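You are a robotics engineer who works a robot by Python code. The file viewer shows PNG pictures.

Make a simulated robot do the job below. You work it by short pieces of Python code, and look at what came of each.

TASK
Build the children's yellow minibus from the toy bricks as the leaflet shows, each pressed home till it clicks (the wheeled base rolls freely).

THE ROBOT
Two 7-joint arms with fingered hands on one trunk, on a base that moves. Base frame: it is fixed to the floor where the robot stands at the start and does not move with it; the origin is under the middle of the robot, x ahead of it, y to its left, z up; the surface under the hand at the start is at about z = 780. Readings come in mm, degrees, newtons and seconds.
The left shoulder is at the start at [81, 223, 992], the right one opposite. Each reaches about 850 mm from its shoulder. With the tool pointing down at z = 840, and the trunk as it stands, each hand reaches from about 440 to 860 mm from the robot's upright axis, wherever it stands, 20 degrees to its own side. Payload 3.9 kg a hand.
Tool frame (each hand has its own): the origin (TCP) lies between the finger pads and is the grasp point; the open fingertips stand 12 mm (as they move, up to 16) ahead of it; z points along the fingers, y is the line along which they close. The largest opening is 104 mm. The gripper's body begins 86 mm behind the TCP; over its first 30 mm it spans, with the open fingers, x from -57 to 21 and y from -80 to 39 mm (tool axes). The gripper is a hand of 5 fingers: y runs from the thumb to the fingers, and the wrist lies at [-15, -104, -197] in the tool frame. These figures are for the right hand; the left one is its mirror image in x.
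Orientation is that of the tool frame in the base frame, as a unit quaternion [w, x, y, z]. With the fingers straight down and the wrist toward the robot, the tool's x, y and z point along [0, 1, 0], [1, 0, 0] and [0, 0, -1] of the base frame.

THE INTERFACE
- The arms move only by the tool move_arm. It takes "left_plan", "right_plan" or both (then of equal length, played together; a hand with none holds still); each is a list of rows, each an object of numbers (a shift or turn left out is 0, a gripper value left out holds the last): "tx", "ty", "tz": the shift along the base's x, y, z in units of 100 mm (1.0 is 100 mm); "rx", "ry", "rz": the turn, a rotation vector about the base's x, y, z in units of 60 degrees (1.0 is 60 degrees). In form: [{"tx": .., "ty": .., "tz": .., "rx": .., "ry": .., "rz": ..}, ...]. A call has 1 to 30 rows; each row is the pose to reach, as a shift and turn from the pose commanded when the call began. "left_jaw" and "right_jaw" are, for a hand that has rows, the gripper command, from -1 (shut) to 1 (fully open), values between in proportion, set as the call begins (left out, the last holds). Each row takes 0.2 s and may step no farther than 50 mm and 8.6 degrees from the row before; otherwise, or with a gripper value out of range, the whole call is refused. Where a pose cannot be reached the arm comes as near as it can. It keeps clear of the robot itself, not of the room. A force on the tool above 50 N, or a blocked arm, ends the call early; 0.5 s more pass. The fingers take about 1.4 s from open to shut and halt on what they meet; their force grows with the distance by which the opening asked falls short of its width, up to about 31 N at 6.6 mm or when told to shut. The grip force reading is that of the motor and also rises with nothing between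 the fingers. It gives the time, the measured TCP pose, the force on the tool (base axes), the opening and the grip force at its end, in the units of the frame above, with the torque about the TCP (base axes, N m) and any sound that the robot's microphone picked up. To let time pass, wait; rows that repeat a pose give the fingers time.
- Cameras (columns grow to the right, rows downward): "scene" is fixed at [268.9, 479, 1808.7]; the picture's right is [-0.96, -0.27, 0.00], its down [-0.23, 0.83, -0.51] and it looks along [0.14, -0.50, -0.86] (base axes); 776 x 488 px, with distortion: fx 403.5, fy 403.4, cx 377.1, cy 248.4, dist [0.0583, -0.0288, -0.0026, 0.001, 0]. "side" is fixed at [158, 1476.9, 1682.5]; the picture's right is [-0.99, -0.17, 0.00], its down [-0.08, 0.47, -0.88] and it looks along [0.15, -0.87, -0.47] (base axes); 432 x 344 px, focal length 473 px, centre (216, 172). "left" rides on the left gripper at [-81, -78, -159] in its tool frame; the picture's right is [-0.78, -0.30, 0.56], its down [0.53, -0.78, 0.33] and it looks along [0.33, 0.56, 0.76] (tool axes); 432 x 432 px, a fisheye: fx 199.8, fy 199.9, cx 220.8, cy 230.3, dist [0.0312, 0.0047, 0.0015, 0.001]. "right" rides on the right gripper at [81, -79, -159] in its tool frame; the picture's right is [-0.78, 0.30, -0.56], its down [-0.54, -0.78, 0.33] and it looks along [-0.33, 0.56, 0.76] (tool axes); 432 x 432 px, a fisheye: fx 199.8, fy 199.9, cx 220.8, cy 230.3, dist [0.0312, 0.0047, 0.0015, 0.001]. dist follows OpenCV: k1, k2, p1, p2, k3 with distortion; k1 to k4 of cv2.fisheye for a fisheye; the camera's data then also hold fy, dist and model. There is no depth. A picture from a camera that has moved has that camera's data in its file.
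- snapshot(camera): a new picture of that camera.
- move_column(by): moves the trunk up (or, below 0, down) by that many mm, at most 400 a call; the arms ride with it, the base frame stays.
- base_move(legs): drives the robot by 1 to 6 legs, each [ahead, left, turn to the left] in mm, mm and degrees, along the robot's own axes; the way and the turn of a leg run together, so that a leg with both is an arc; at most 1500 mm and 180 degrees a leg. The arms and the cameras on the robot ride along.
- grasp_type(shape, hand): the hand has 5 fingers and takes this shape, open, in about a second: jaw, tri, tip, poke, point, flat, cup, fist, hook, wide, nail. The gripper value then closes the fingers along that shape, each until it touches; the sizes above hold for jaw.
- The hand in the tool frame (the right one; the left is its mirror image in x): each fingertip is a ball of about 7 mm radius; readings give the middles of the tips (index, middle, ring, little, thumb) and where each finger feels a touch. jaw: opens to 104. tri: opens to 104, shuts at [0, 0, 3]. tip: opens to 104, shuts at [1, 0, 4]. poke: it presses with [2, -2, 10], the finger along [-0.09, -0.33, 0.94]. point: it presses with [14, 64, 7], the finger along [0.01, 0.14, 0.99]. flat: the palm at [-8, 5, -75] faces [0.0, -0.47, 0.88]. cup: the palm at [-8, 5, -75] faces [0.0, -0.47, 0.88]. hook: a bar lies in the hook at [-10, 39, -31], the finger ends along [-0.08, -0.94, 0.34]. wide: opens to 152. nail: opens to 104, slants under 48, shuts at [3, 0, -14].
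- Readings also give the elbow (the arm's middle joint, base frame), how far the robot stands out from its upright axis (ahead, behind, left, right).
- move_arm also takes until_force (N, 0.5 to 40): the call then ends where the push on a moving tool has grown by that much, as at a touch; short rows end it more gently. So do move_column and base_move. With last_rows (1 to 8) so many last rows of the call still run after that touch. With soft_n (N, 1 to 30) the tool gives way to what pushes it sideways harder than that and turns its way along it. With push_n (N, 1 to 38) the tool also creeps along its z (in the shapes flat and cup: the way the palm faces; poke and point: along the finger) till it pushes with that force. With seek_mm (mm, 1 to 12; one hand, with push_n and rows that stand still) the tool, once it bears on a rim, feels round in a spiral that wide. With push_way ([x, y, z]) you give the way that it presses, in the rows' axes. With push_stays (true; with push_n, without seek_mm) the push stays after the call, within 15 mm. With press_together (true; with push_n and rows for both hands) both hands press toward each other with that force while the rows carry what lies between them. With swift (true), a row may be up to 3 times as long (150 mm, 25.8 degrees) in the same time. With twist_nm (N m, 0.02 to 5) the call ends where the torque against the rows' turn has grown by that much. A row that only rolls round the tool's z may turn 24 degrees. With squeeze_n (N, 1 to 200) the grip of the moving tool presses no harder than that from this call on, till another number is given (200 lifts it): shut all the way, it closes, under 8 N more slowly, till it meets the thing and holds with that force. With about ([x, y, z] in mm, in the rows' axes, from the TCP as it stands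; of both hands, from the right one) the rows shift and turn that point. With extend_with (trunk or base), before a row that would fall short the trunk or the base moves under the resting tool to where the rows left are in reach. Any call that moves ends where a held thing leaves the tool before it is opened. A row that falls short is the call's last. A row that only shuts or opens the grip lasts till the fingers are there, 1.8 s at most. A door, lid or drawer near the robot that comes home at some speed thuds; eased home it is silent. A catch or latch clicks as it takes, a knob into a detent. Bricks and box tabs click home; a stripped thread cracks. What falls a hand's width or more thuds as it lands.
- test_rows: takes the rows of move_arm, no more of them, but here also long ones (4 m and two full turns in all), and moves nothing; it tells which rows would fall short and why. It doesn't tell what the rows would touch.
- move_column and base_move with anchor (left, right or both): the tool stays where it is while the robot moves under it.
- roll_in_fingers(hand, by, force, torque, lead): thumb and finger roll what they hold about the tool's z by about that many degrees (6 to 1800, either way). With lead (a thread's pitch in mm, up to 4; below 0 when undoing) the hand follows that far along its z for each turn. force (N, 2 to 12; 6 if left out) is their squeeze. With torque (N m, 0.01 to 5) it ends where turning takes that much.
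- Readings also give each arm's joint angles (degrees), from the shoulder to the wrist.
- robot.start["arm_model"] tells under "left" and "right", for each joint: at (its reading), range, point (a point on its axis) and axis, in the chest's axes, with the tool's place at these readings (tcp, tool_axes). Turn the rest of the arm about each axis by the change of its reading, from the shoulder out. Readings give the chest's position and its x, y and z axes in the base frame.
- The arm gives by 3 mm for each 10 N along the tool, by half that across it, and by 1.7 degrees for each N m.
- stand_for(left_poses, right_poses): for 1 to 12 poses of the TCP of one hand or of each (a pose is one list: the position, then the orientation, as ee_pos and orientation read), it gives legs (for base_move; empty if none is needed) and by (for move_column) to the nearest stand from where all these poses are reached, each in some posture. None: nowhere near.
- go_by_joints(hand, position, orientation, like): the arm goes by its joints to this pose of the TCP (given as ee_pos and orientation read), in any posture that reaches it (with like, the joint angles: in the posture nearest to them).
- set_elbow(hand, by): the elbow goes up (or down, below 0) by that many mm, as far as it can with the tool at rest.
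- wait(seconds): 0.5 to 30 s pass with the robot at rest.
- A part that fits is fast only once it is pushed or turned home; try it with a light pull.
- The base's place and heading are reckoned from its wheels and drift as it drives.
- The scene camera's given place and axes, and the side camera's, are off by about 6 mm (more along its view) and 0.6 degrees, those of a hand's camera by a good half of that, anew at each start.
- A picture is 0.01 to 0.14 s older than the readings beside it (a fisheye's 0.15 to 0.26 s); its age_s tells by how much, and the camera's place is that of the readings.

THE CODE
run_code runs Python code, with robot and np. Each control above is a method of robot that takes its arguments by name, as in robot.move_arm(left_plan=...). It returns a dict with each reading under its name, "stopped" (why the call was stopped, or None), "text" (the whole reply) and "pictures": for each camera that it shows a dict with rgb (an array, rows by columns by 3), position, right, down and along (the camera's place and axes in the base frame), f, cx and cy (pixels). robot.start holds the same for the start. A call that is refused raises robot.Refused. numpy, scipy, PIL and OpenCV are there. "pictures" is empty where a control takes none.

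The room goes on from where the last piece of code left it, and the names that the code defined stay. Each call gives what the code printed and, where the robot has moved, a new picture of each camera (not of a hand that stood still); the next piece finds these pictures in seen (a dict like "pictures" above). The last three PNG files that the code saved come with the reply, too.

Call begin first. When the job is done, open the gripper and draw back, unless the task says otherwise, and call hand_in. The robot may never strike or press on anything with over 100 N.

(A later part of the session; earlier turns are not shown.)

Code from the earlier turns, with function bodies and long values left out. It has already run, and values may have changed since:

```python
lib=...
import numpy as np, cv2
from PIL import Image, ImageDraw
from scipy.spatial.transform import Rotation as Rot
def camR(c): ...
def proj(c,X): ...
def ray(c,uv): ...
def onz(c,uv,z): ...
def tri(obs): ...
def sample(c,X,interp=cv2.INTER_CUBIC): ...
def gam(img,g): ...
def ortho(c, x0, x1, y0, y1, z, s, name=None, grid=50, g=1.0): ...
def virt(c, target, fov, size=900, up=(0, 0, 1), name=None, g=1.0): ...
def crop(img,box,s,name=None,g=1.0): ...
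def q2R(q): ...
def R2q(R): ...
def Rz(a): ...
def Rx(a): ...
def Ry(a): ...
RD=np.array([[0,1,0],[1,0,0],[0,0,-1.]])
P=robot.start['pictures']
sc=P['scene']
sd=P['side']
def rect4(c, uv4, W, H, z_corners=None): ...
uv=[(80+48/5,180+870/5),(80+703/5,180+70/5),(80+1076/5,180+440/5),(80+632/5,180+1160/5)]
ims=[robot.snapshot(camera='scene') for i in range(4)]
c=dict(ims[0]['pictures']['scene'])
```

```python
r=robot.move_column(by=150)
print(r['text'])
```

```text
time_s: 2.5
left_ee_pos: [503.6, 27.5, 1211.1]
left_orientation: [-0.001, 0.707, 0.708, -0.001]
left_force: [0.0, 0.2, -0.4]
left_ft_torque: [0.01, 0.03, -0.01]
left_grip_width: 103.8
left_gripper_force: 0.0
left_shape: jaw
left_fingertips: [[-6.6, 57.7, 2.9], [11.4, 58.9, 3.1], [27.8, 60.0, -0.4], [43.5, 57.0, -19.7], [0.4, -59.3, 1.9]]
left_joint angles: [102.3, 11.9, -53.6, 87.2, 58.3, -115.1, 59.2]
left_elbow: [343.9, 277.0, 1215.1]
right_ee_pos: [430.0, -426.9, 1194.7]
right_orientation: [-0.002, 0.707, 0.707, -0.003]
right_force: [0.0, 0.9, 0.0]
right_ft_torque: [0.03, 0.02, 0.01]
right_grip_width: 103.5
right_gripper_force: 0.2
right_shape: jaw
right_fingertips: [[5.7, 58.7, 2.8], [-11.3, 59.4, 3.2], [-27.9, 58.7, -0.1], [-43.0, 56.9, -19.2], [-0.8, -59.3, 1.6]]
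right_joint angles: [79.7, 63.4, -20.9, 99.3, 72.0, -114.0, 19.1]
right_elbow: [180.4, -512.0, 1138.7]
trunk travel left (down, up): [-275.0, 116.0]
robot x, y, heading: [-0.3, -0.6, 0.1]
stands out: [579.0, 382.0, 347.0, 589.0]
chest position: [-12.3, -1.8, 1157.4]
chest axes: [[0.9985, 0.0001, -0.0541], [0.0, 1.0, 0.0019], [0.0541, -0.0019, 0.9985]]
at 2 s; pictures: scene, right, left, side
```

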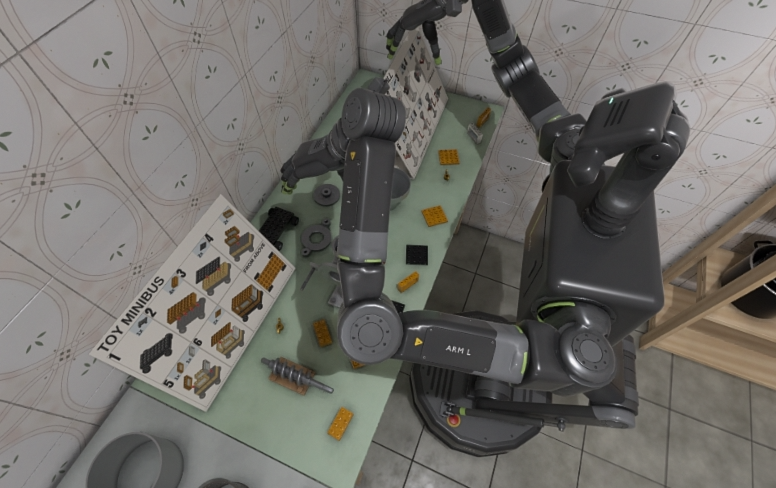

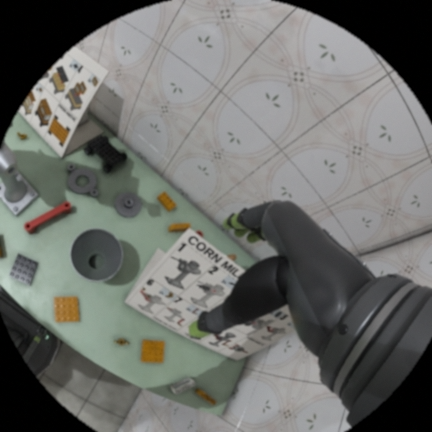

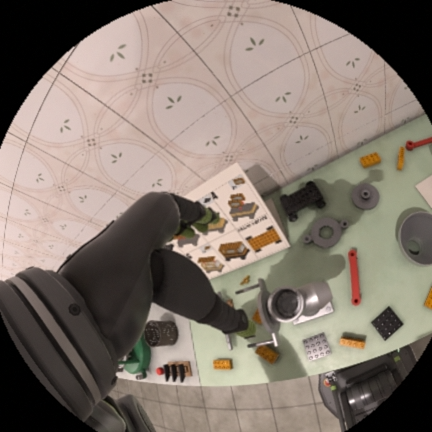

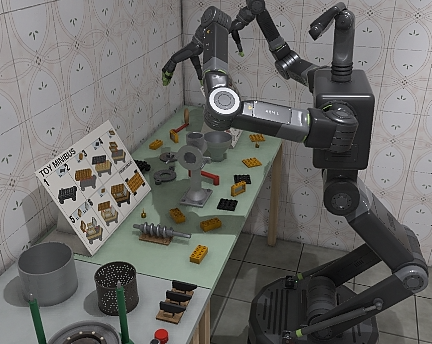

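```python
lib2=r'''
S={}
LOG=[]
def upd(r):
    for k,v in r.items():
        if k not in('pictures',): S[k]=v
    return r
def pose(h): return np.array(S[h+'_ee_pos'],float), q2R(S[h+'_orientation'])
def yawof(R): return np.degrees(np.arctan2(R[1,1],R[0,1]))
def tiltof(R): return np.degrees(np.arccos(np.clip(-R[2,2],-1,1)))
def brief(r,hs=('left','right')):
    extra=[l for l in r['text'].split('\n') if not l.startswith(('left_','right_','time_s','trunk travel','robot x','stands out','chest '))]
    for h in hs:
        p,R=pose(h)
        print(h[0].upper(),p,'yaw %.1f tilt %.1f'%(yawof(R),tiltof(R)),'F',S[h+'_force'],'T',S[h+'_ft_torque'],'w',S[h+'_grip_width'],'gf',S[h+'_gripper_force'],'q',np.round(S[h+'_joint angles']).astype(int).tolist(),'el',np.round(S[h+'_elbow']).astype(int).tolist())
    known=set(robot.start.keys())
    for k,v in r.items():
        if k not in known and k.startswith(('left_','right_')): print('  ',k,v)
    if r['stopped']: print('  STOPPED:',r['stopped'])
    if extra: print('  ',' | '.join(extra))
def row(d,rv=(0,0,0)):
    return dict(tx=float(d[0])/100,ty=float(d[1])/100,tz=float(d[2])/100,rx=float(rv[0])/60,ry=float(rv[1])/60,rz=float(rv[2])/60)
def mkrows(h,wps,step=30,astep=7,n=None):
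    p0,R0=pose(h); rows=[]; pp,Rp=p0,R0
    for p,R in wps:
        p=pp if p is None else np.asarray(p,float); R=Rp if R is None else R
        rv=Rot.from_matrix(R@Rp.T).as_rotvec(degrees=True)
        k=n or max(1,int(np.ceil(max(np.linalg.norm(p-pp)/step,np.linalg.norm(rv)/astep))))
        for i in range(1,k+1):
            Ri=Rot.from_rotvec(rv*i/k,degrees=True).as_matrix()@Rp
            rows.append(row(pp+(p-pp)*i/k-p0,Rot.from_matrix(Ri@R0.T).as_rotvec(degrees=True)))
        pp,Rp=p,R
    return rows
def go(h,p=None,R=None,wps=None,jaw=None,step=30,astep=7,hold=0,quiet=False,**kw):
    rows=mkrows(h,wps or [(p,R)],step,astep)
    rows+= [rows[-1]]*hold
    assert len(rows)<=30,len(rows)
    a={h+'_plan':rows}
    if jaw is not None: a[h+'_jaw']=jaw
    r=upd(robot.move_arm(**a,**kw))
    if not quiet or r['stopped']: brief(r,[h])
    return r
def rel(h,d,rv=(0,0,0),n=None,step=30,jaw=None,hold=0,quiet=False,**kw):
    d=np.asarray(d,float); rv=np.asarray(rv,float)
    n=n or max(1,int(np.ceil(max(np.linalg.norm(d)/step,np.linalg.norm(rv)/7))))
    rows=[row(d*i/n,rv*i/n) for i in range(1,n+1)]; rows+=[rows[-1]]*hold
    a={h+'_plan':rows}
    if jaw is not None: a[h+'_jaw']=jaw
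    r=upd(robot.move_arm(**a,**kw))
    if not quiet or r['stopped']: brief(r,[h])
    return r
def test(h,p=None,R=None,wps=None):
    rows=mkrows(h,wps or [(p,R)],50,8.5)
    if len(rows)>30: rows=mkrows(h,wps or [(p,R)],150,25)
    return robot.test_rows(**{h+'_plan':rows})['text']
def D(yaw): return Rz(yaw)@RD
def jw(w): return float(np.clip(w/104*2-1,-1,1))
def snap(cam,n=1):
    cs=[robot.snapshot(camera=cam)['pictures'][cam] for i in range(n)]
    c=dict(cs[-1]); c['rgb']=np.round(np.mean([x['rgb'] for x in cs],0)).astype(np.uint8)
    if cam in('left','right'): c['tcp'],c['R']=pose(cam); c['name']=cam
    return c
AM=robot.start['arm_model']
def chest(): return np.array(S['chest position'],float), np.array(S['chest axes'],float).T
def fk(h,q,ch=None):
    m=AM[h]; cp,cR=ch or chest(); R=cR.copy(); t=cp.copy(); pts=[]; ax=[]
    for i in range(7):
        a=np.array(m['axis'][i]); a=a/np.linalg.norm(a); p=np.array(m['point'][i])
        pts.append(R@p+t); ax.append(R@a)
        Ri=Rot.from_rotvec(a*np.radians(q[i]-m['at'][i])).as_matrix()
        t=t+R@(p-Ri@p); R=R@Ri
    return R@np.array(m['tcp'])+t, R@np.array(m['tool_axes']).T, np.array(pts), np.array(ax)
'''
open('lib2.py','w').write(lib2); exec(lib2)
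upd(r)
for h in('left','right'):
    p,R,pts,ax=fk(h,S[h+'_joint angles']); print(p,pose(h)[0],'\n',R,'\n',pts)
C1={k:snap(k,3) for k in('scene','side','left','right')}
crop(C1['side']['rgb'],(130,95,300,265),7,'a.png')
crop(C1['left']['rgb'],(170,140,432,402),4.5,'b.png')
crop(C1['right']['rgb'],(0,100,320,420),4,'c.png')
```

```text
[ 501.56   29.35 1212.5 ] [ 503.6   27.5 1211.1] 
 [[ 0.  1.  0.]
 [ 1. -0. -0.]
 [-0.  0. -1.]] 
 [[  25.44  153.5  1155.65]
 [  25.41  223.   1155.6 ]
 [ 120.34  243.24 1171.17]
 [ 343.11  274.72 1219.82]
 [ 373.45  204.41 1282.33]
 [ 396.98   44.74 1409.63]
 [ 430.12   44.67 1365.79]]
[ 427.76 -424.12 1196.07] [ 430.  -426.9 1194.7] 
 [[-0.  1. -0.]
 [ 1.  0. -0.]
 [-0. -0. -1.]] 
 [[  25.37 -153.6  1155.57]
 [  25.27 -223.1  1155.56]
 [  68.08 -310.97 1145.45]
 [ 178.43 -512.9  1138.56]
 [ 232.06 -500.84 1220.7 ]
 [ 324.08 -438.7  1393.75]
 [ 357.   -438.78 1349.67]]
at 2 s; pictures: a.png, b.png, c.png
```

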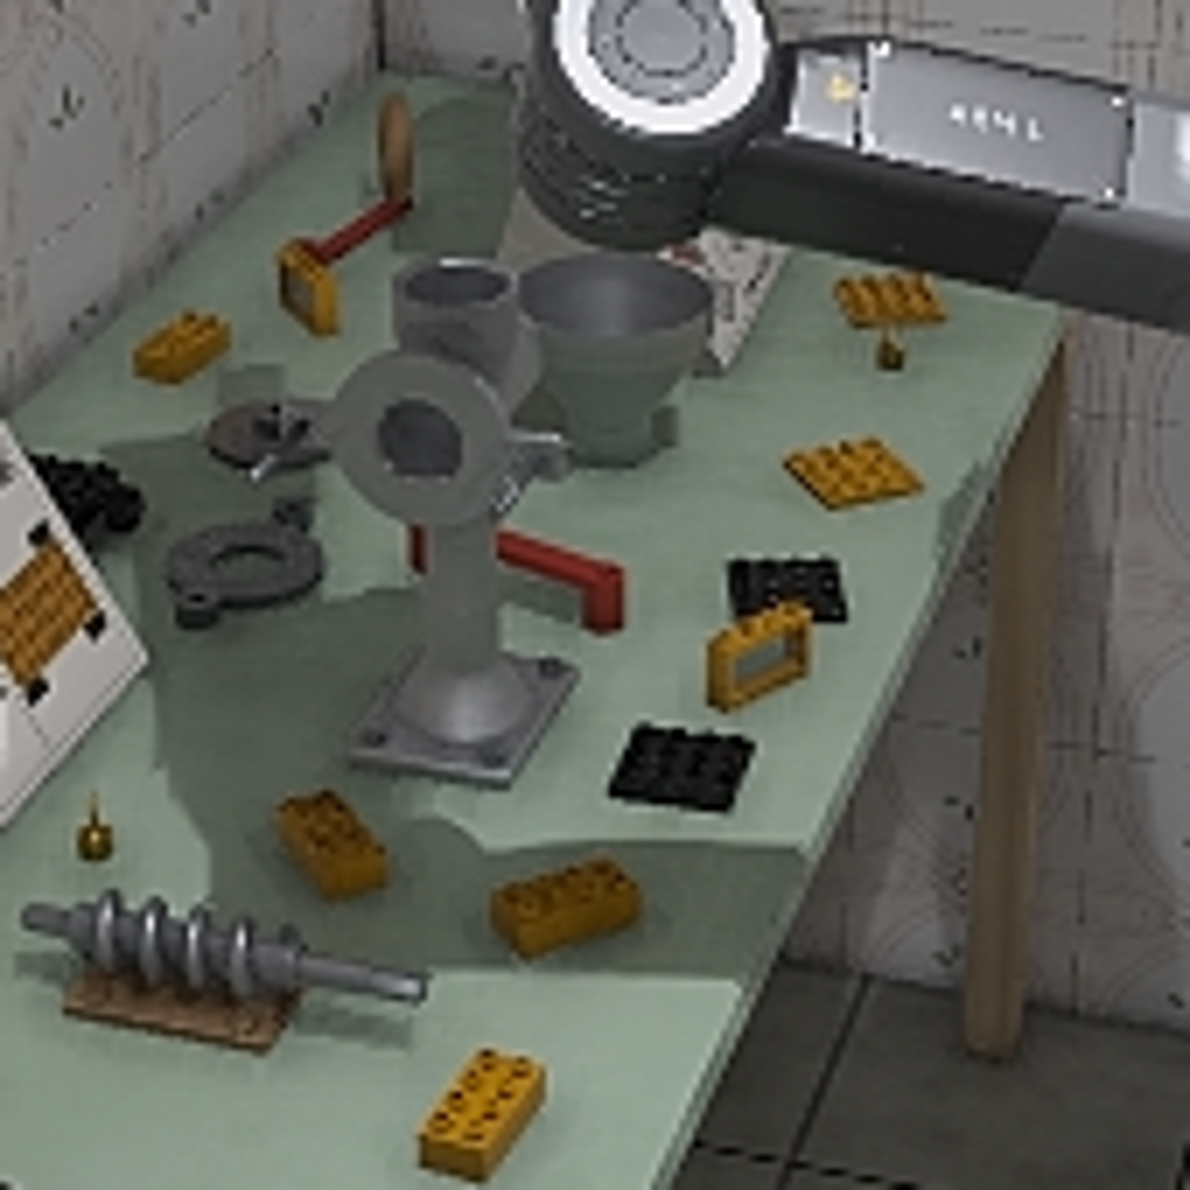

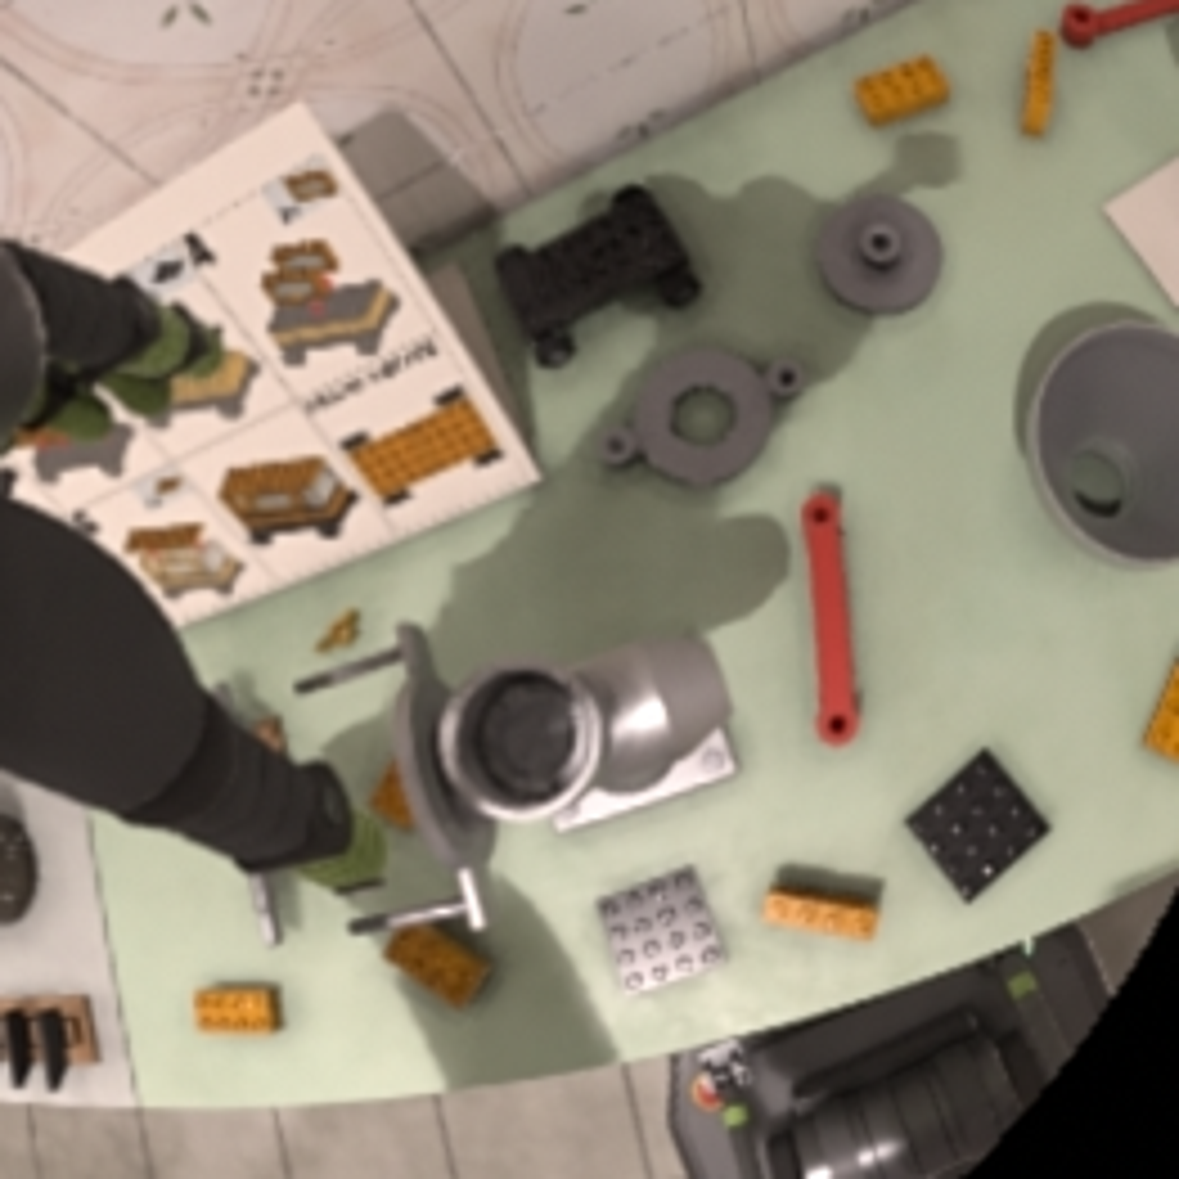

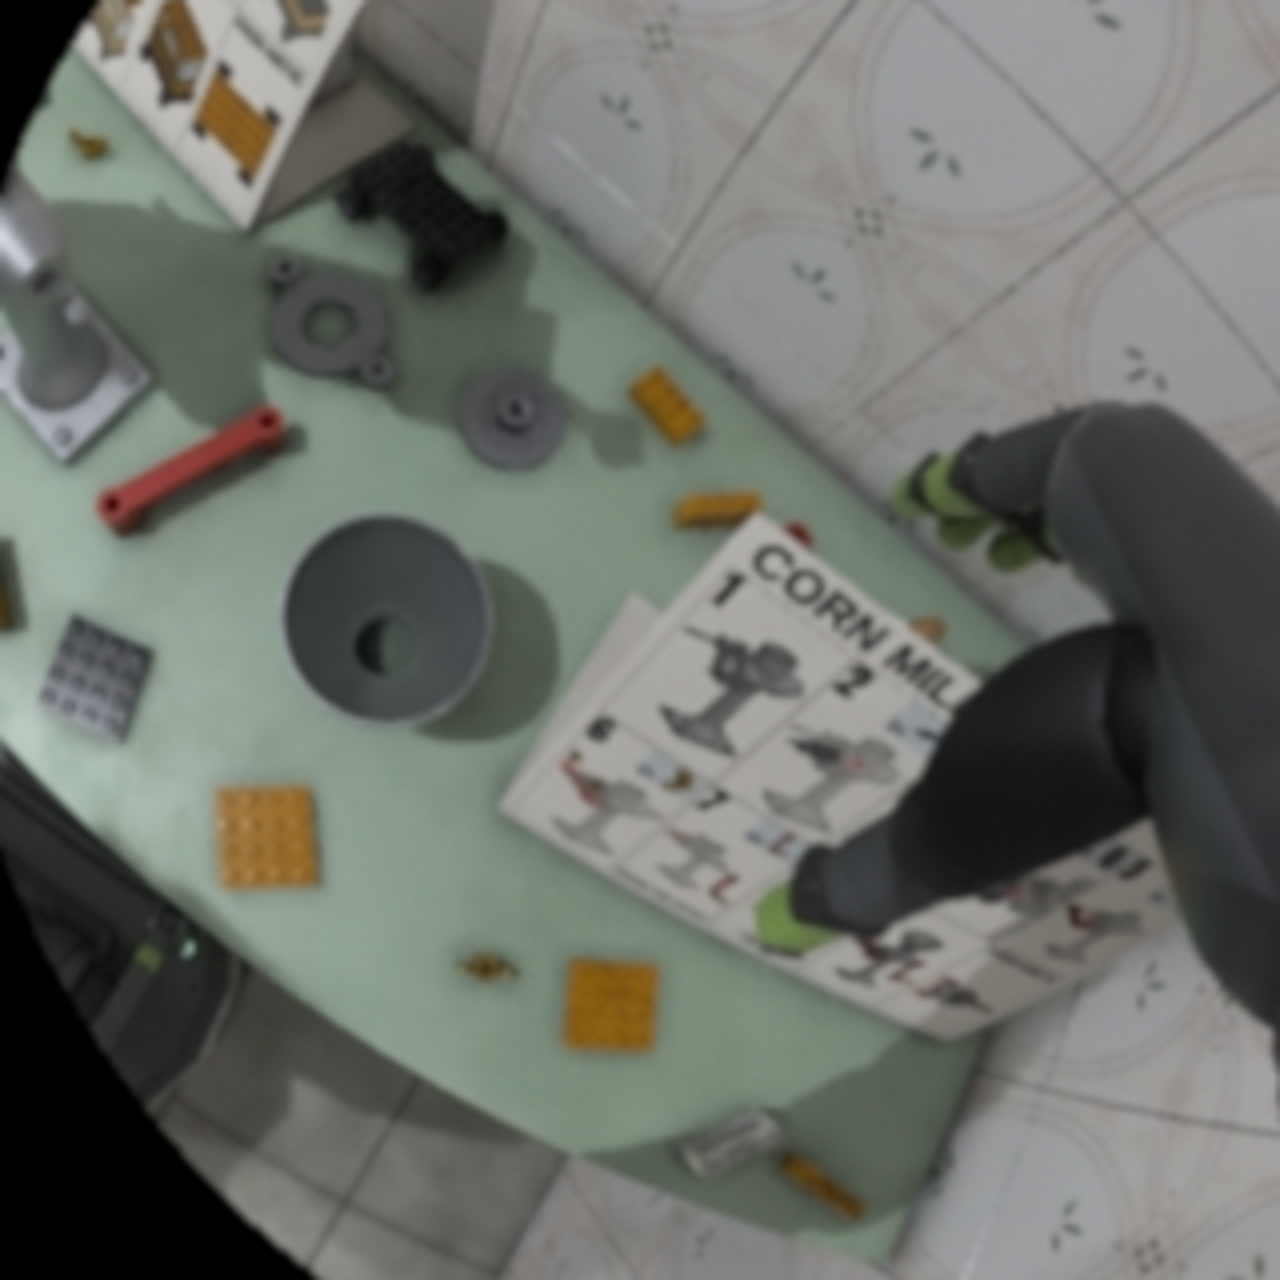

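```python
sd=lambda x,y:(C1['side'],np.array([130+x/7,95+y/7])-.5)
lf=lambda x,y:(C1['left'],np.array([170+x/4.5,140+y/4.5])-.5)
rt=lambda x,y:(C1['right'],np.array([x/4,100+y/4])-.5)
print('mill top',tri([sd(455,283),lf(522,738)]))
print('mill stud far',tri([sd(256,472),lf(300,688)]))
print('mill stud near',tri([sd(500,512),lf(352,925)]))
print('hopper rim',tri([sd(615,295),rt(388,620)]))
print('bus leaflet TR',tri([(C1['scene'],np.array([80+703/5,180+70/5])-.5),lf(300,102)]))
print('bus leaflet BR',tri([rt(247,230),lf(541,480)]))
print('mill leaflet TL',tri([(C1['scene'],np.array([240+415/3.2,60+140/3.2])-.5),rt(757,512)]))
print('mill leaflet BL',onz(*rt(498,805),780),'BR',onz(*rt(945,1042),780),'stand',onz(*rt(635,594),783))
print('window back',tri([rt(718,505),lf(1040,80)]))
print('crank handle',tri([sd(394,95),rt(935,622)]))
print('table corner',onz(*rt(888,1262),780),onz(*rt(980,1045),780))
print('white',onz(*rt(730,1140),800),'yel',onz(*rt(822,1188),800))
print('leg',onz(*sd(992,1055),0))
print('base corners',[onz(*lf(*p),810) for p in[(498,262),(645,195),(688,262),(530,335)]])
```

```text
mill top (array([ 476.26,   32.04, 1031.58]), [array([1.4, 0.2]), array([-1.5, -2.3])])
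mill stud far (array([551.93, 138.79, 975.14]), [array([0.9, 0.3]), array([-0.8, -1.2])])
mill stud near (array([432.64, 155.54, 974.21]), [array([0.6, 0. ]), array([-0.5, -0.9])])
hopper rim (array([ 449.67, -289.68,  885.55]), [array([1.6, 0.3]), array([ 1.4, -2.7])])
bus leaflet TR (array([ 799.44,  -12.55, 1045.  ]), [array([-1.4, -2.1]), array([0.5, 2.2])])
bus leaflet BR (array([648.96,   5.36, 787.45]), [array([ 0.9, -0.9]), array([0.5, 1.2])])
mill leaflet TL (array([ 544.42, -420.54, 1036.18]), [array([-0.1, -0.1]), array([-0.2,  0.1])])
mill leaflet BL [ 391.16 -405.1   780.  ] BR [ 350.44 -823.66  780.  ] stand [ 577.39 -423.17  783.  ]
window back (array([ 666.71, -443.  ,  821.54]), [array([ 1.2, -1.2]), array([0.7, 1.6])])
crank handle (array([ 662.43, -632.68,  866.91]), [array([1.5, 1. ]), array([ 1.5, -2.3])])
table corner [ 145.37 -839.51  780.  ] [ 355.99 -863.71  780.  ]
white [ 230.95 -647.12  800.  ] yel [ 208.92 -736.05  800.  ]
leg [ 218.56 -775.4     0.  ]
base corners [array([806.8 , -50.67, 810.  ]), array([ 783.17, -167.33,  810.  ]), array([ 719.47, -160.97,  810.  ]), array([740.64, -41.2 , 810.  ])]
at 2 s; pictures: none, as the robot has not moved
```

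```python
lib3=r'''
from scipy.spatial import cKDTree
from scipy.optimize import least_squares
def seg(a,b,st=8):
    a=np.array(a,float);b=np.array(b,float);n=int(np.linalg.norm(b-a)/st)+2
    return a+(b-a)*np.linspace(0,1,n)[:,None]
def quad(a,b,c,d,st=10):
    a,b,c,d=[np.array(x,float) for x in(a,b,c,d)]
    n=int(max(np.linalg.norm(d-a),np.linalg.norm(c-b))/st)+2
    return np.vstack([seg(a+(d-a)*t,b+(c-b)*t,st) for t in np.linspace(0,1,n)])
def cyl(a,b,r,r2=None,st=8):
    a=np.array(a,float);b=np.array(b,float);r2=r if r2 is None else r2
    w=(b-a)/np.linalg.norm(b-a);u=np.cross(w,[.3,.5,.81]);u/=np.linalg.norm(u);v=np.cross(w,u);out=[]
    P=seg(a,b,st)
    for i,p in enumerate(P):
        rr=r+(r2-r)*i/(len(P)-1)
        for q in ([rr] if 0<i<len(P)-1 else np.arange(rr,0,-st)):
            t=np.linspace(0,2*np.pi,int(2*np.pi*q/st)+3); out.append(p+q*(np.cos(t)[:,None]*u+np.sin(t)[:,None]*v))
    return np.vstack(out)
OB={}
OB['mill']=np.vstack([cyl((480,32,780),(480,32,1034),36),cyl((474,-25,975),(488,85,975),38),cyl((487,75,975),(489,90,975),52),cyl((425,80,975),(434,160,975),8),cyl((543,60,975),(554,143,975),8),cyl((420,85,975),(552,68,975),14),quad((435,98,790),(420,-20,790),(508,-32,790),(523,86,790))])
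OB['hopper']=cyl((448,-288,780),(448,-288,888),30,66)
OB['busleaf']=np.vstack([quad((704,432,780),(647,5,780),(799,-15,1048),(856,408,1050)),quad((647,5,785),(850,-22,785),(905,405,785),(704,432,785)),quad((660,75,780),(850,50,780),(800,55,1040),(800,56,1040)),quad((695,355,780),(890,330,780),(845,335,1040),(845,336,1040))])
OB['millleaf']=np.vstack([quad((391,-405,780),(350,-824,780),(503,-838,1040),(545,-420,1040)),quad((391,-405,785),(578,-423,785),(537,-842,785),(350,-824,785)),quad((384,-480,780),(572,-498,780),(538,-495,1035),(538,-496,1035))])
OB['crank']=np.vstack([cyl((662,-632,780),(662,-632,870),12),cyl((692,-510,780),(692,-510,805),13),cyl((692,-510,790),(662,-632,790),9)])
OB['bar']=np.vstack([cyl((413,-82,780),(413,-82,815),11),cyl((525,-133,780),(525,-133,815),11),cyl((413,-82,807),(525,-133,807),9)])
OB['ring']=np.vstack([cyl((620,-108,780),(620,-108,800),46),cyl((638,-48,780),(638,-48,800),12),cyl((612,-168,780),(612,-168,800),12)])
OB['disc']=np.vstack([cyl((645,-275,780),(645,-275,792),44),cyl((645,-275,780),(645,-275,815),14)])
OB['auger']=np.vstack([cyl((430,318,812),(615,298,812),8),cyl((495,311,812),(580,302,812),24),quad((495,340,790),(490,275,790),(590,265,790),(597,330,790))])
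OB['nut1']=cyl((620,192,780),(620,192,812),14); OB['nut2']=cyl((290,-440,780),(290,-440,812),14)
OB['wall']=quad((940,600,780),(733,-905,780),(733,-905,1500),(940,600,1500),15)
OB['rwall']=quad((733,-905,700),(-300,-790,700),(-300,-790,1500),(733,-905,1500),15)
OB['other']=np.vstack([cyl((750,600,780),(750,600,900),85),cyl((560,590,780),(560,590,890),55),quad((380,540,830),(385,680,830),(440,675,830),(435,535,830))])
TREES={k:cKDTree(v) for k,v in OB.items()}
def handcaps(h,w=104):
    m=1 if h=='right' else -1; t=w/2+7
    C=[((6,t,3),(8,t*.5+30,-60),9),((-11,t,4),(-11,t*.5+30,-60),9),((-28,t,0),(-30,t*.5+30,-60),9),((-43,t,-19),(-47,t*.5+25,-65),9),
       ((0,-t,2),(0,-t*.5-25,-40),10),((0,-t*.5-25,-40),(0,-45,-100),20),((-17,15,-85),(-15,-50,-130),42),((-15,-50,-130),(-15,-104,-197),50),
       ((81,-79,-159),(88,-92,-178),24),((81,-90,-170),(20,-100,-190),14)]
    return [(np.array(a,float)*[m,1,1],np.array(b,float)*[m,1,1],r) for a,b,r in C]
CN=['idx','mid','ring','lit','thumb','thumb2','palm','wrist','cam','stalk']
def ik(h,p,R,q0,ch=None):
    q0=np.array(q0,float); rg=np.array(AM[h]['range'])
    def f(q):
        pp,RR,_,_=fk(h,q,ch)
        return np.r_[pp-p,200*Rot.from_matrix(RR@R.T).as_rotvec(),0.01*(q-q0)]
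    s=least_squares(f,np.clip(q0,rg[:,0]+.01,rg[:,1]-.01),bounds=(rg[:,0],rg[:,1]))
    return s.x,np.linalg.norm(s.fun[:6])
def clear(h,p,R,q=None,w=104,ch=None,top=4):
    caps=[(n,p+R@a,p+R@b,r) for n,(a,b,r) in zip(CN,handcaps(h,w))]
    if q is not None:
        _,_,pts,_=fk(h,q,ch); caps+=[('fore',pts[5],pts[3],52),('upper',pts[3],pts[1],58)]
    res={}
    for n,a,b,r in caps:
        P=seg(a,b)
        for k,t in TREES.items():
            d=t.query(P)[0].min()-r
            if k not in res or d<res[k][0]: res[k]=(d,n)
    return [(k,n,int(d)) for k,(d,n) in sorted(res.items(),key=lambda x:x[1][0])[:top]]
def check(h,wps,w=104,q=None,start=None,ch=None,verbose=True):
    pp,Rp=start or pose(h); q=np.array(S[h+'_joint angles']) if q is None else q
    for p,R in wps:
        p=pp if p is None else np.array(p,float); R=Rp if R is None else R
        rv=Rot.from_matrix(R@Rp.T).as_rotvec(degrees=True); k=max(1,int(max(np.linalg.norm(p-pp)/40,np.linalg.norm(rv)/12)))
        worst={}; em=0
        for i in range(1,k+1):
            Ri=Rot.from_rotvec(rv*i/k,degrees=True).as_matrix()@Rp; pi=pp+(p-pp)*i/k
            q,e=ik(h,pi,Ri,q,ch); em=max(em,e)
            for kk,n,d in clear(h,pi,Ri,q,w,ch):
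                if kk not in worst or d<worst[kk][1]: worst[kk]=(n,d)
        if verbose: print('to',p,'err %.0f'%em,'q',np.round(q).astype(int).tolist(),'el',np.round(fk(h,q,ch)[2][3]).astype(int).tolist(),sorted(worst.items(),key=lambda x:x[1][1])[:3])
        pp,Rp=p,R
    return q
'''
open('lib3.py','w').write(lib3); exec(lib3)
wps=[((520,300,1150),D(0)),((560,330,1060),Ry(-20)@D(0))]
check('left',wps); print(test('left',wps=wps))
```

```text
to [ 520.  300. 1150.] err 0 q [86, 50, -43, 98, 65, -103, 34] el [247, 465, 1145] [('mill', ('thumb', 154)), ('busleaf', ('idx', 264)), ('wall', ('idx', 288))]
to [ 560.  330. 1060.] err 0 q [63, 63, -42, 111, 49, -69, 40] el [171, 510, 1089] [('mill', ('thumb', 181)), ('auger', ('thumb', 193)), ('busleaf', ('idx', 201))]
every row is in reach
left fingertips at the last pose, as now bent (base frame): [[613.0, 326.0, 1080.0], [614.0, 343.0, 1079.0], [614.0, 360.0, 1083.0], [604.0, 375.0, 1100.0], [503.0, 332.0, 1041.0]]
at 2 s; pictures: scene, side
```

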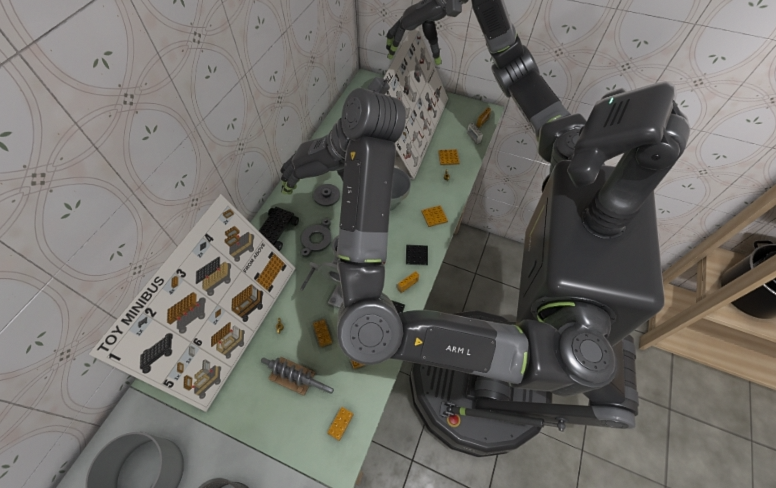

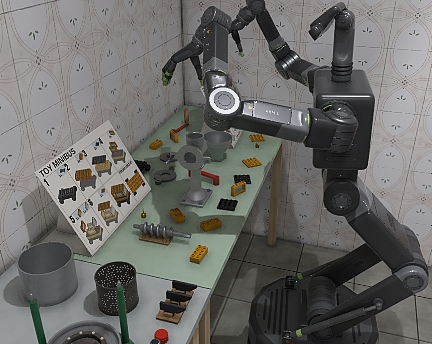

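```python
CL=[C1['left']]
go('left',(520,300,1150),D(0),step=40); CL.append(snap('left',2))
go('left',(560,330,1060),Ry(-20)@D(0),step=40); CL.append(snap('left',2))
wps=[((610,380,980),Ry(-25)@D(0))]
check('left',wps)
go('left',wps=wps); CL.append(snap('left',3))
def leafview(c,name=None,W=1500,H=1060):
    TL,TR,BR,BL=[np.array(x,float) for x in[(856,408,1046),(799,-12,1046),(649,5,787),(706,425,787)]]
    u=np.linspace(-.02,1.02,W)[None,:,None]; v=np.linspace(-.02,1.02,H)[:,None,None]
    im=sample(c,TL+(TR-TL)*u+(BL-TL)*v,cv2.INTER_LANCZOS4)
    if name: Image.fromarray(im).save(name)
    return im
_=leafview(CL[-1],'a.png')
```

```text
L [ 516.2  303.7 1152.5] yaw 0.0 tilt 0.2 F [-0.7, 0.0, -0.3] T [-0.01, 0.01, 0.01] w 103.8 gf 0.1 q [101, 57, -66, 99, 75, -92, 38] el [210, 489, 1198]
   left joints allow a turn about the tool's z of: [110.0, -120.0]
L [ 559.7  330.1 1061. ] yaw 0.2 tilt 19.6 F [-1.2, -0.9, 0.2] T [0.02, 0.01, 0.01] w 103.8 gf 0.1 q [82, 69, -68, 110, 52, -61, 47] el [158, 521, 1141]
   left joints allow a turn about the tool's z of: [190.0, -140.0]
to [610. 380. 980.] err 0 q [72, 68, -71, 98, 41, -40, 48] el [157, 522, 1113] [('auger', ('thumb', 126)), ('busleaf', ('idx', 128)), ('mill', ('cam', 154))]
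L [612.2 379.2 980.3] yaw -0.5 tilt 25.2 F [-0.1, -0.4, -0.3] T [-0.03, 0.0, -0.02] w 103.8 gf 0.1 q [72, 68, -71, 98, 41, -39, 48] el [156, 522, 1118]
   left joints allow a turn about the tool's z of: [10.0, -160.0]
at 8 s; pictures: scene, left, side, a.png
```

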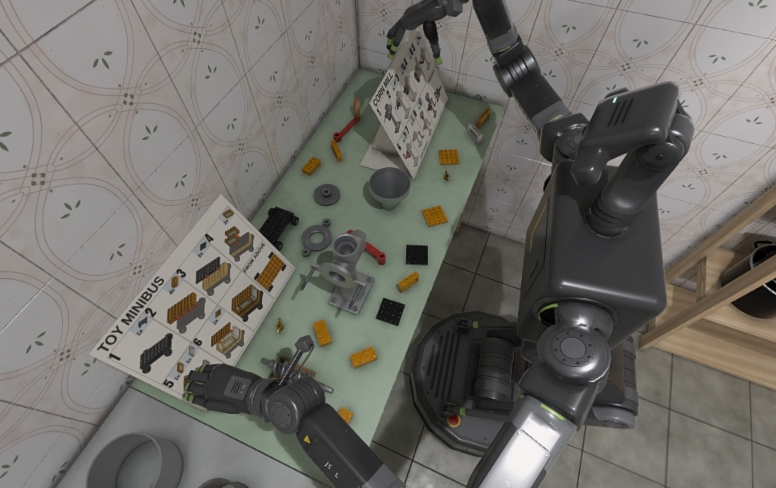

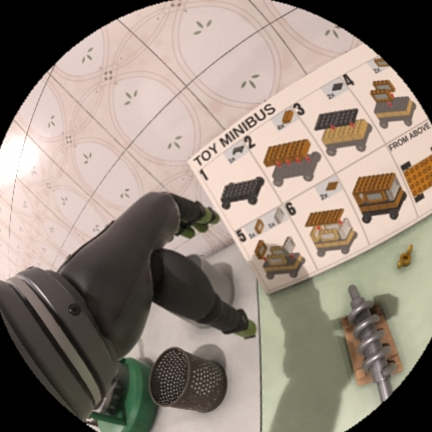

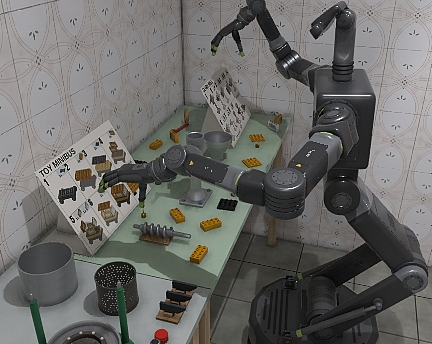

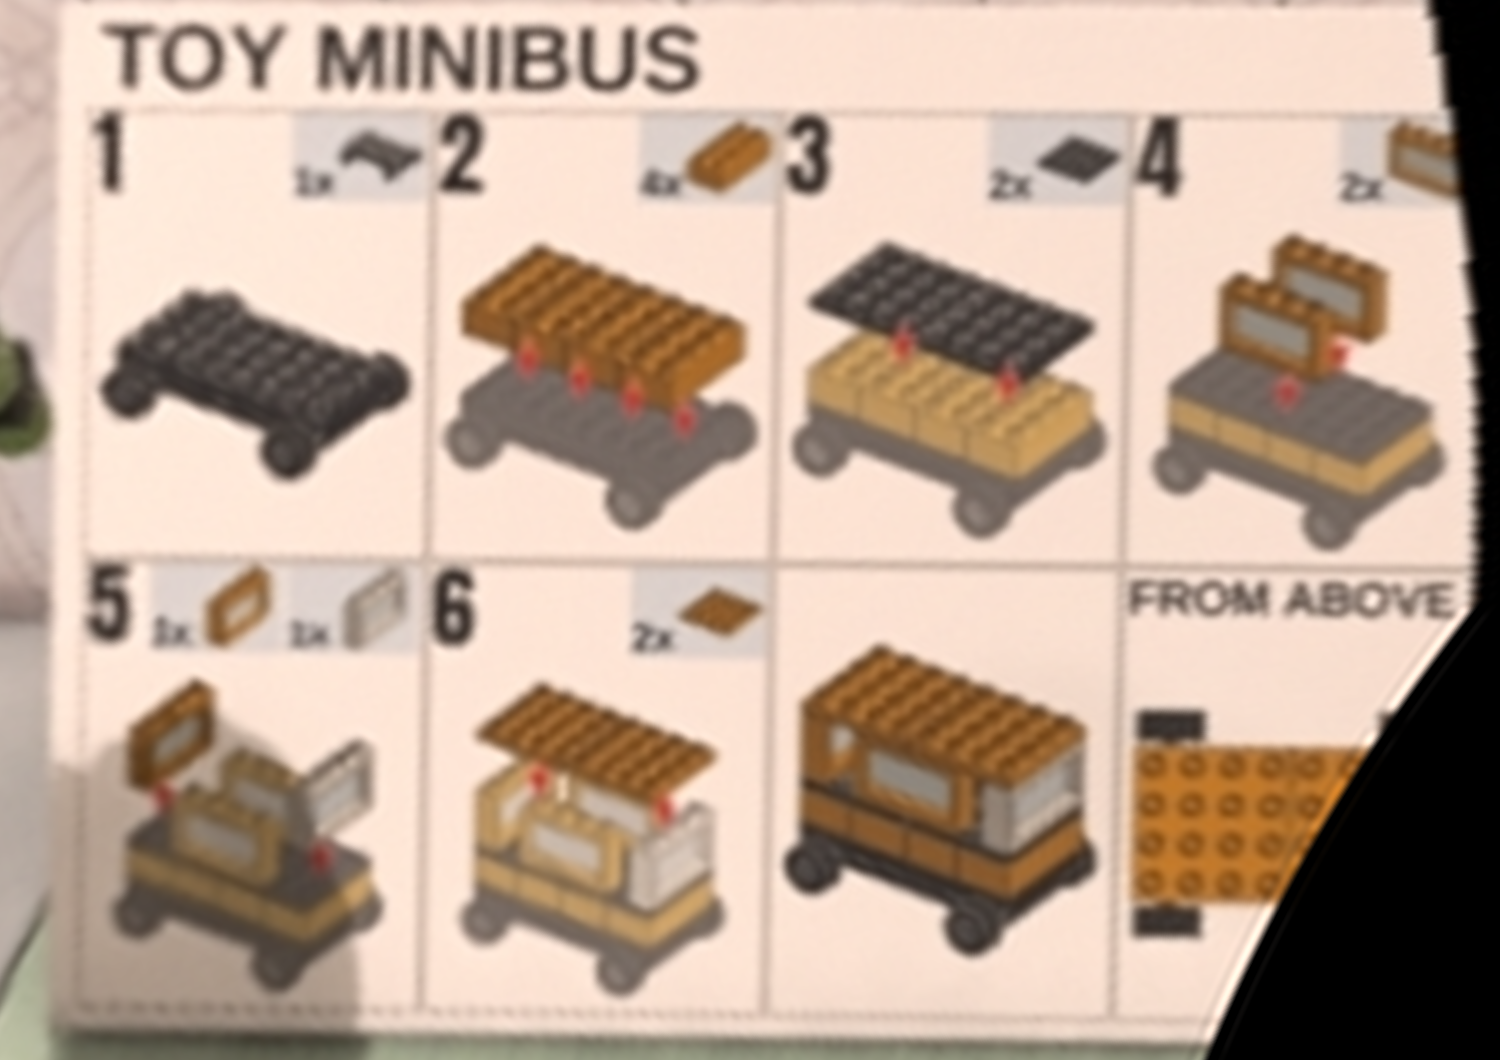

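```python
for p,R in [((650,280,940),Rz(-30)@Ry(-25)@D(0)),((640,200,1000),Rz(-45)@Ry(-15)@D(0)),((620,250,1080),Rz(-10)@Ry(-35)@D(0))]:
    check('left',[(p,R)])
print()
wps=[((650,280,940),Rz(-30)@Ry(-25)@D(0))]
go('left',wps=wps); CL.append(snap('left',3))
crop(leafview(CL[-1]),(0,530,1500,1060),1.2,'a.png')
```

```text
to [650. 280. 940.] err 0 q [68, 54, -67, 79, 90, -29, -17] el [216, 477, 1080] [('busleaf', ('ring', 59)), ('auger', ('thumb', 71)), ('mill', ('cam', 123))]
to [ 640.  200. 1000.] err 0 q [81, 44, -68, 74, 96, -51, -23] el [269, 436, 1114] [('busleaf', ('ring', 82)), ('mill', ('thumb', 95)), ('auger', ('thumb', 120))]
to [ 620.  250. 1080.] err 0 q [79, 59, -68, 106, 36, -46, 52] el [203, 495, 1121] [('mill', ('thumb', 122)), ('busleaf', ('idx', 135)), ('auger', ('thumb', 136))]

L [647.7 280.5 940.3] yaw -29.8 tilt 25.3 F [-0.9, 0.0, -0.4] T [-0.06, 0.03, 0.0] w 103.8 gf 0.1 q [77, 56, -80, 80, 96, -23, -16] el [218, 483, 1108]
   left joints allow a turn about the tool's z of: [0.0, 0.0]
at 10 s; pictures: scene, left, side, a.png
```

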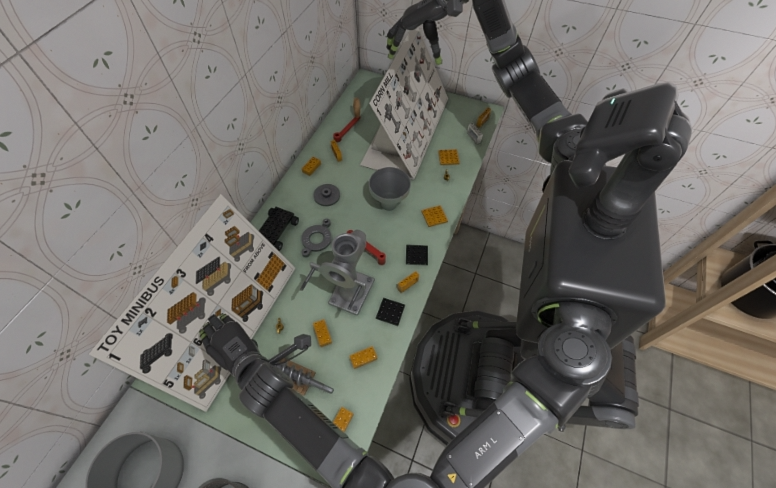

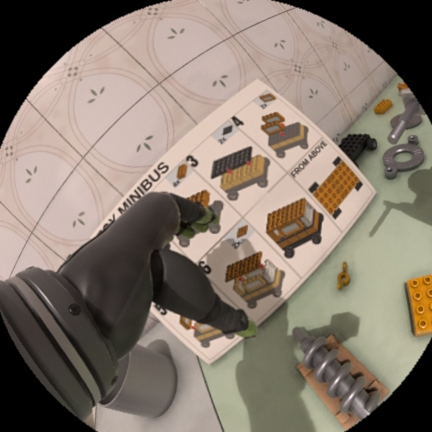

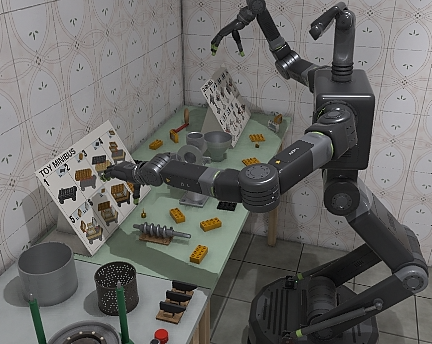

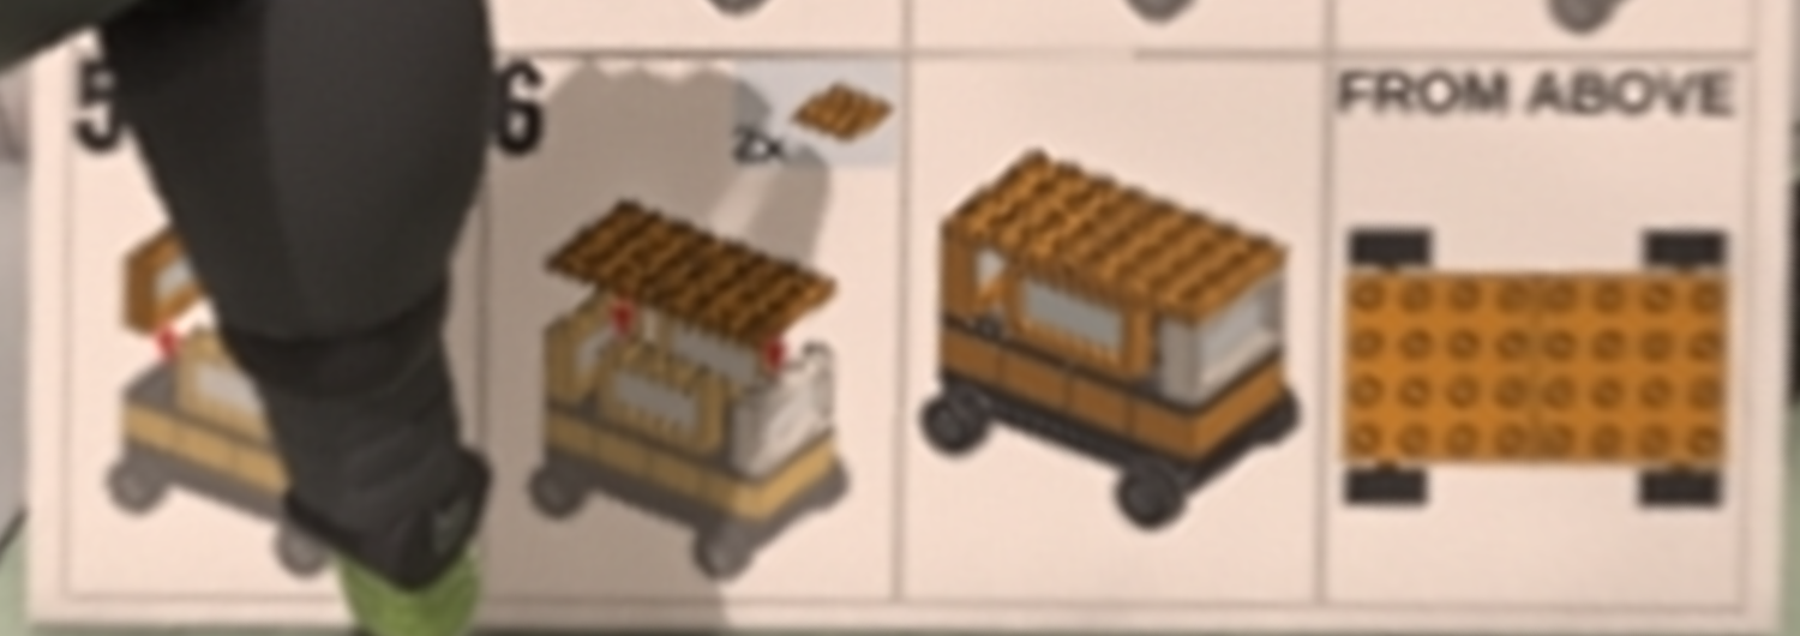

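```python
poses=[((640,220,1020),Rz(-45)@Ry(-15)@D(0)),((620,250,1100),Rz(-10)@Ry(-35)@D(0)),((600,300,1100),Rz(-60)@D(0)),((560,330,1000),Rz(-30)@D(0)),((520,400,950),Rz(0)@Ry(-10)@D(0)),((540,380,1080),Rz(25)@Ry(-10)@D(0)),((520,380,1050),Rx(25)@Ry(-25)@D(0)),((500,320,1100),Rx(-20)@Ry(-15)@D(0))]
check('left',poses)
```

```text
to [ 640.  220. 1020.] err 0 q [89, 46, -78, 72, 105, -50, -26] el [264, 449, 1143] [('busleaf', ('ring', 77)), ('auger', ('thumb', 114)), ('mill', ('thumb', 116))]
to [ 620.  250. 1100.] err 0 q [82, 59, -68, 106, 39, -48, 50] el [208, 496, 1129] [('mill', ('thumb', 118)), ('busleaf', ('ring', 118)), ('auger', ('thumb', 181))]
to [ 600.  300. 1100.] err 0 q [96, 41, -64, 53, 102, -88, -45] el [282, 426, 1181] [('mill', ('thumb', 152)), ('busleaf', ('ring', 168)), ('wall', ('ring', 209))]
to [ 560.  330. 1000.] err 0 q [83, 60, -68, 87, 88, -66, -6] el [200, 501, 1132] [('mill', ('idx', 145)), ('auger', ('idx', 154)), ('busleaf', ('ring', 155))]
to [520. 400. 950.] err 0 q [71, 78, -70, 107, 58, -50, 39] el [107, 541, 1130] [('other', ('lit', 119)), ('auger', ('thumb', 124)), ('busleaf', ('mid', 169))]
to [ 540.  380. 1080.] err 0 q [88, 64, -65, 106, 51, -88, 60] el [186, 510, 1150] [('other', ('ring', 146)), ('auger', ('thumb', 153)), ('mill', ('cam', 182))]
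to [ 520.  380. 1050.] err 0 q [81, 76, -72, 123, 33, -65, 41] el [119, 539, 1142] [('mill', ('cam', 149)), ('auger', ('thumb', 196)), ('other', ('thumb', 203))]
to [ 500.  320. 1100.] err 0 q [85, 79, -63, 115, 76, -57, 49] el [104, 543, 1154] [('mill', ('thumb', 174)), ('auger', ('thumb', 206)), ('other', ('thumb', 235))]
at 10 s; pictures: none, as the robot has not moved
```

```python
for p,R in poses:
    r=go('left',p,R,step=35,quiet=True,hold=1)
    pp,RR=pose('left'); print(pp-p,Rot.from_matrix(RR@R.T).as_rotvec(degrees=True),S['chest position'])
    if r['stopped']: break
    CL.append(snap('left',2))
W=Image.new('RGB',(432*4,432*2))
for i,c in enumerate(CL[-8:]): W.paste(Image.fromarray(c['rgb']),(432*(i%4),432*(i//4)))
W.save('a.png')
for c in CL: print((c['position']-c['tcp'])@c['R'], Rot.from_matrix(c['R'].T@camR(c)).as_rotvec(degrees=True))
```

```text
[ 1.4 -2.3 -2.7] [0.01 0.15 0.16] [-13.3, -0.8, 1159.6]
[-0.3 -0.1  1.5] [0.25 0.29 0.12] [-13.5, 0.3, 1156.8]
[0.5 0.5 0.3] [-0.25  0.05 -0.45] [-14.4, 0.3, 1161.1]
[-1.9 -1.3  1.1] [-0.34 -0.33  0.41] [-14.6, -0.1, 1158.8]
[ 0.6  2.2 -1.9] [-0.02  0.1   0.24] [-15.7, 0.2, 1161.5]
[0.8 0.8 0. ] [ 0.29  0.34 -0.05] [-15.4, -0.4, 1163.0]
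[ 0.4 -0.9  1.1] [-0.31 -0.01 -0.39] [-15.7, -0.6, 1163.0]
[ 0.8 -0.4 -1.8] [ 0.21  0.05 -0.07] [-15.8, -0.5, 1163.0]
[ -81.29  -77.86 -158.48] [ -38.61  -38.71 -143.62]
[ -80.9   -78.65 -158.32] [ -38.57  -38.41 -143.69]
[ -80.71  -78.73 -157.23] [ -38.72  -38.44 -143.52]
[ -81.95  -79.03 -158.5 ] [ -38.75  -38.61 -143.56]
[ -81.46  -78.29 -157.67] [ -38.7   -38.37 -143.72]
[ -81.01  -79.34 -158.47] [ -38.4   -38.3  -143.76]
[ -80.67  -79.56 -159.07] [ -38.7   -38.49 -143.64]
[ -80.86  -78.48 -158.83] [ -38.63  -38.4  -143.75]
[ -80.49  -77.11 -157.33] [ -38.59  -38.42 -143.7 ]
[ -82.21  -78.29 -158.99] [ -38.49  -38.42 -143.56]
[ -81.09  -78.9  -158.23] [ -38.46  -38.46 -143.55]
[ -81.75  -79.1  -157.55] [ -38.64  -38.46 -143.6 ]
[ -82.14  -80.13 -159.2 ] [ -38.68  -38.52 -143.54]
at 24 s; pictures: scene, left, side, a.png
```

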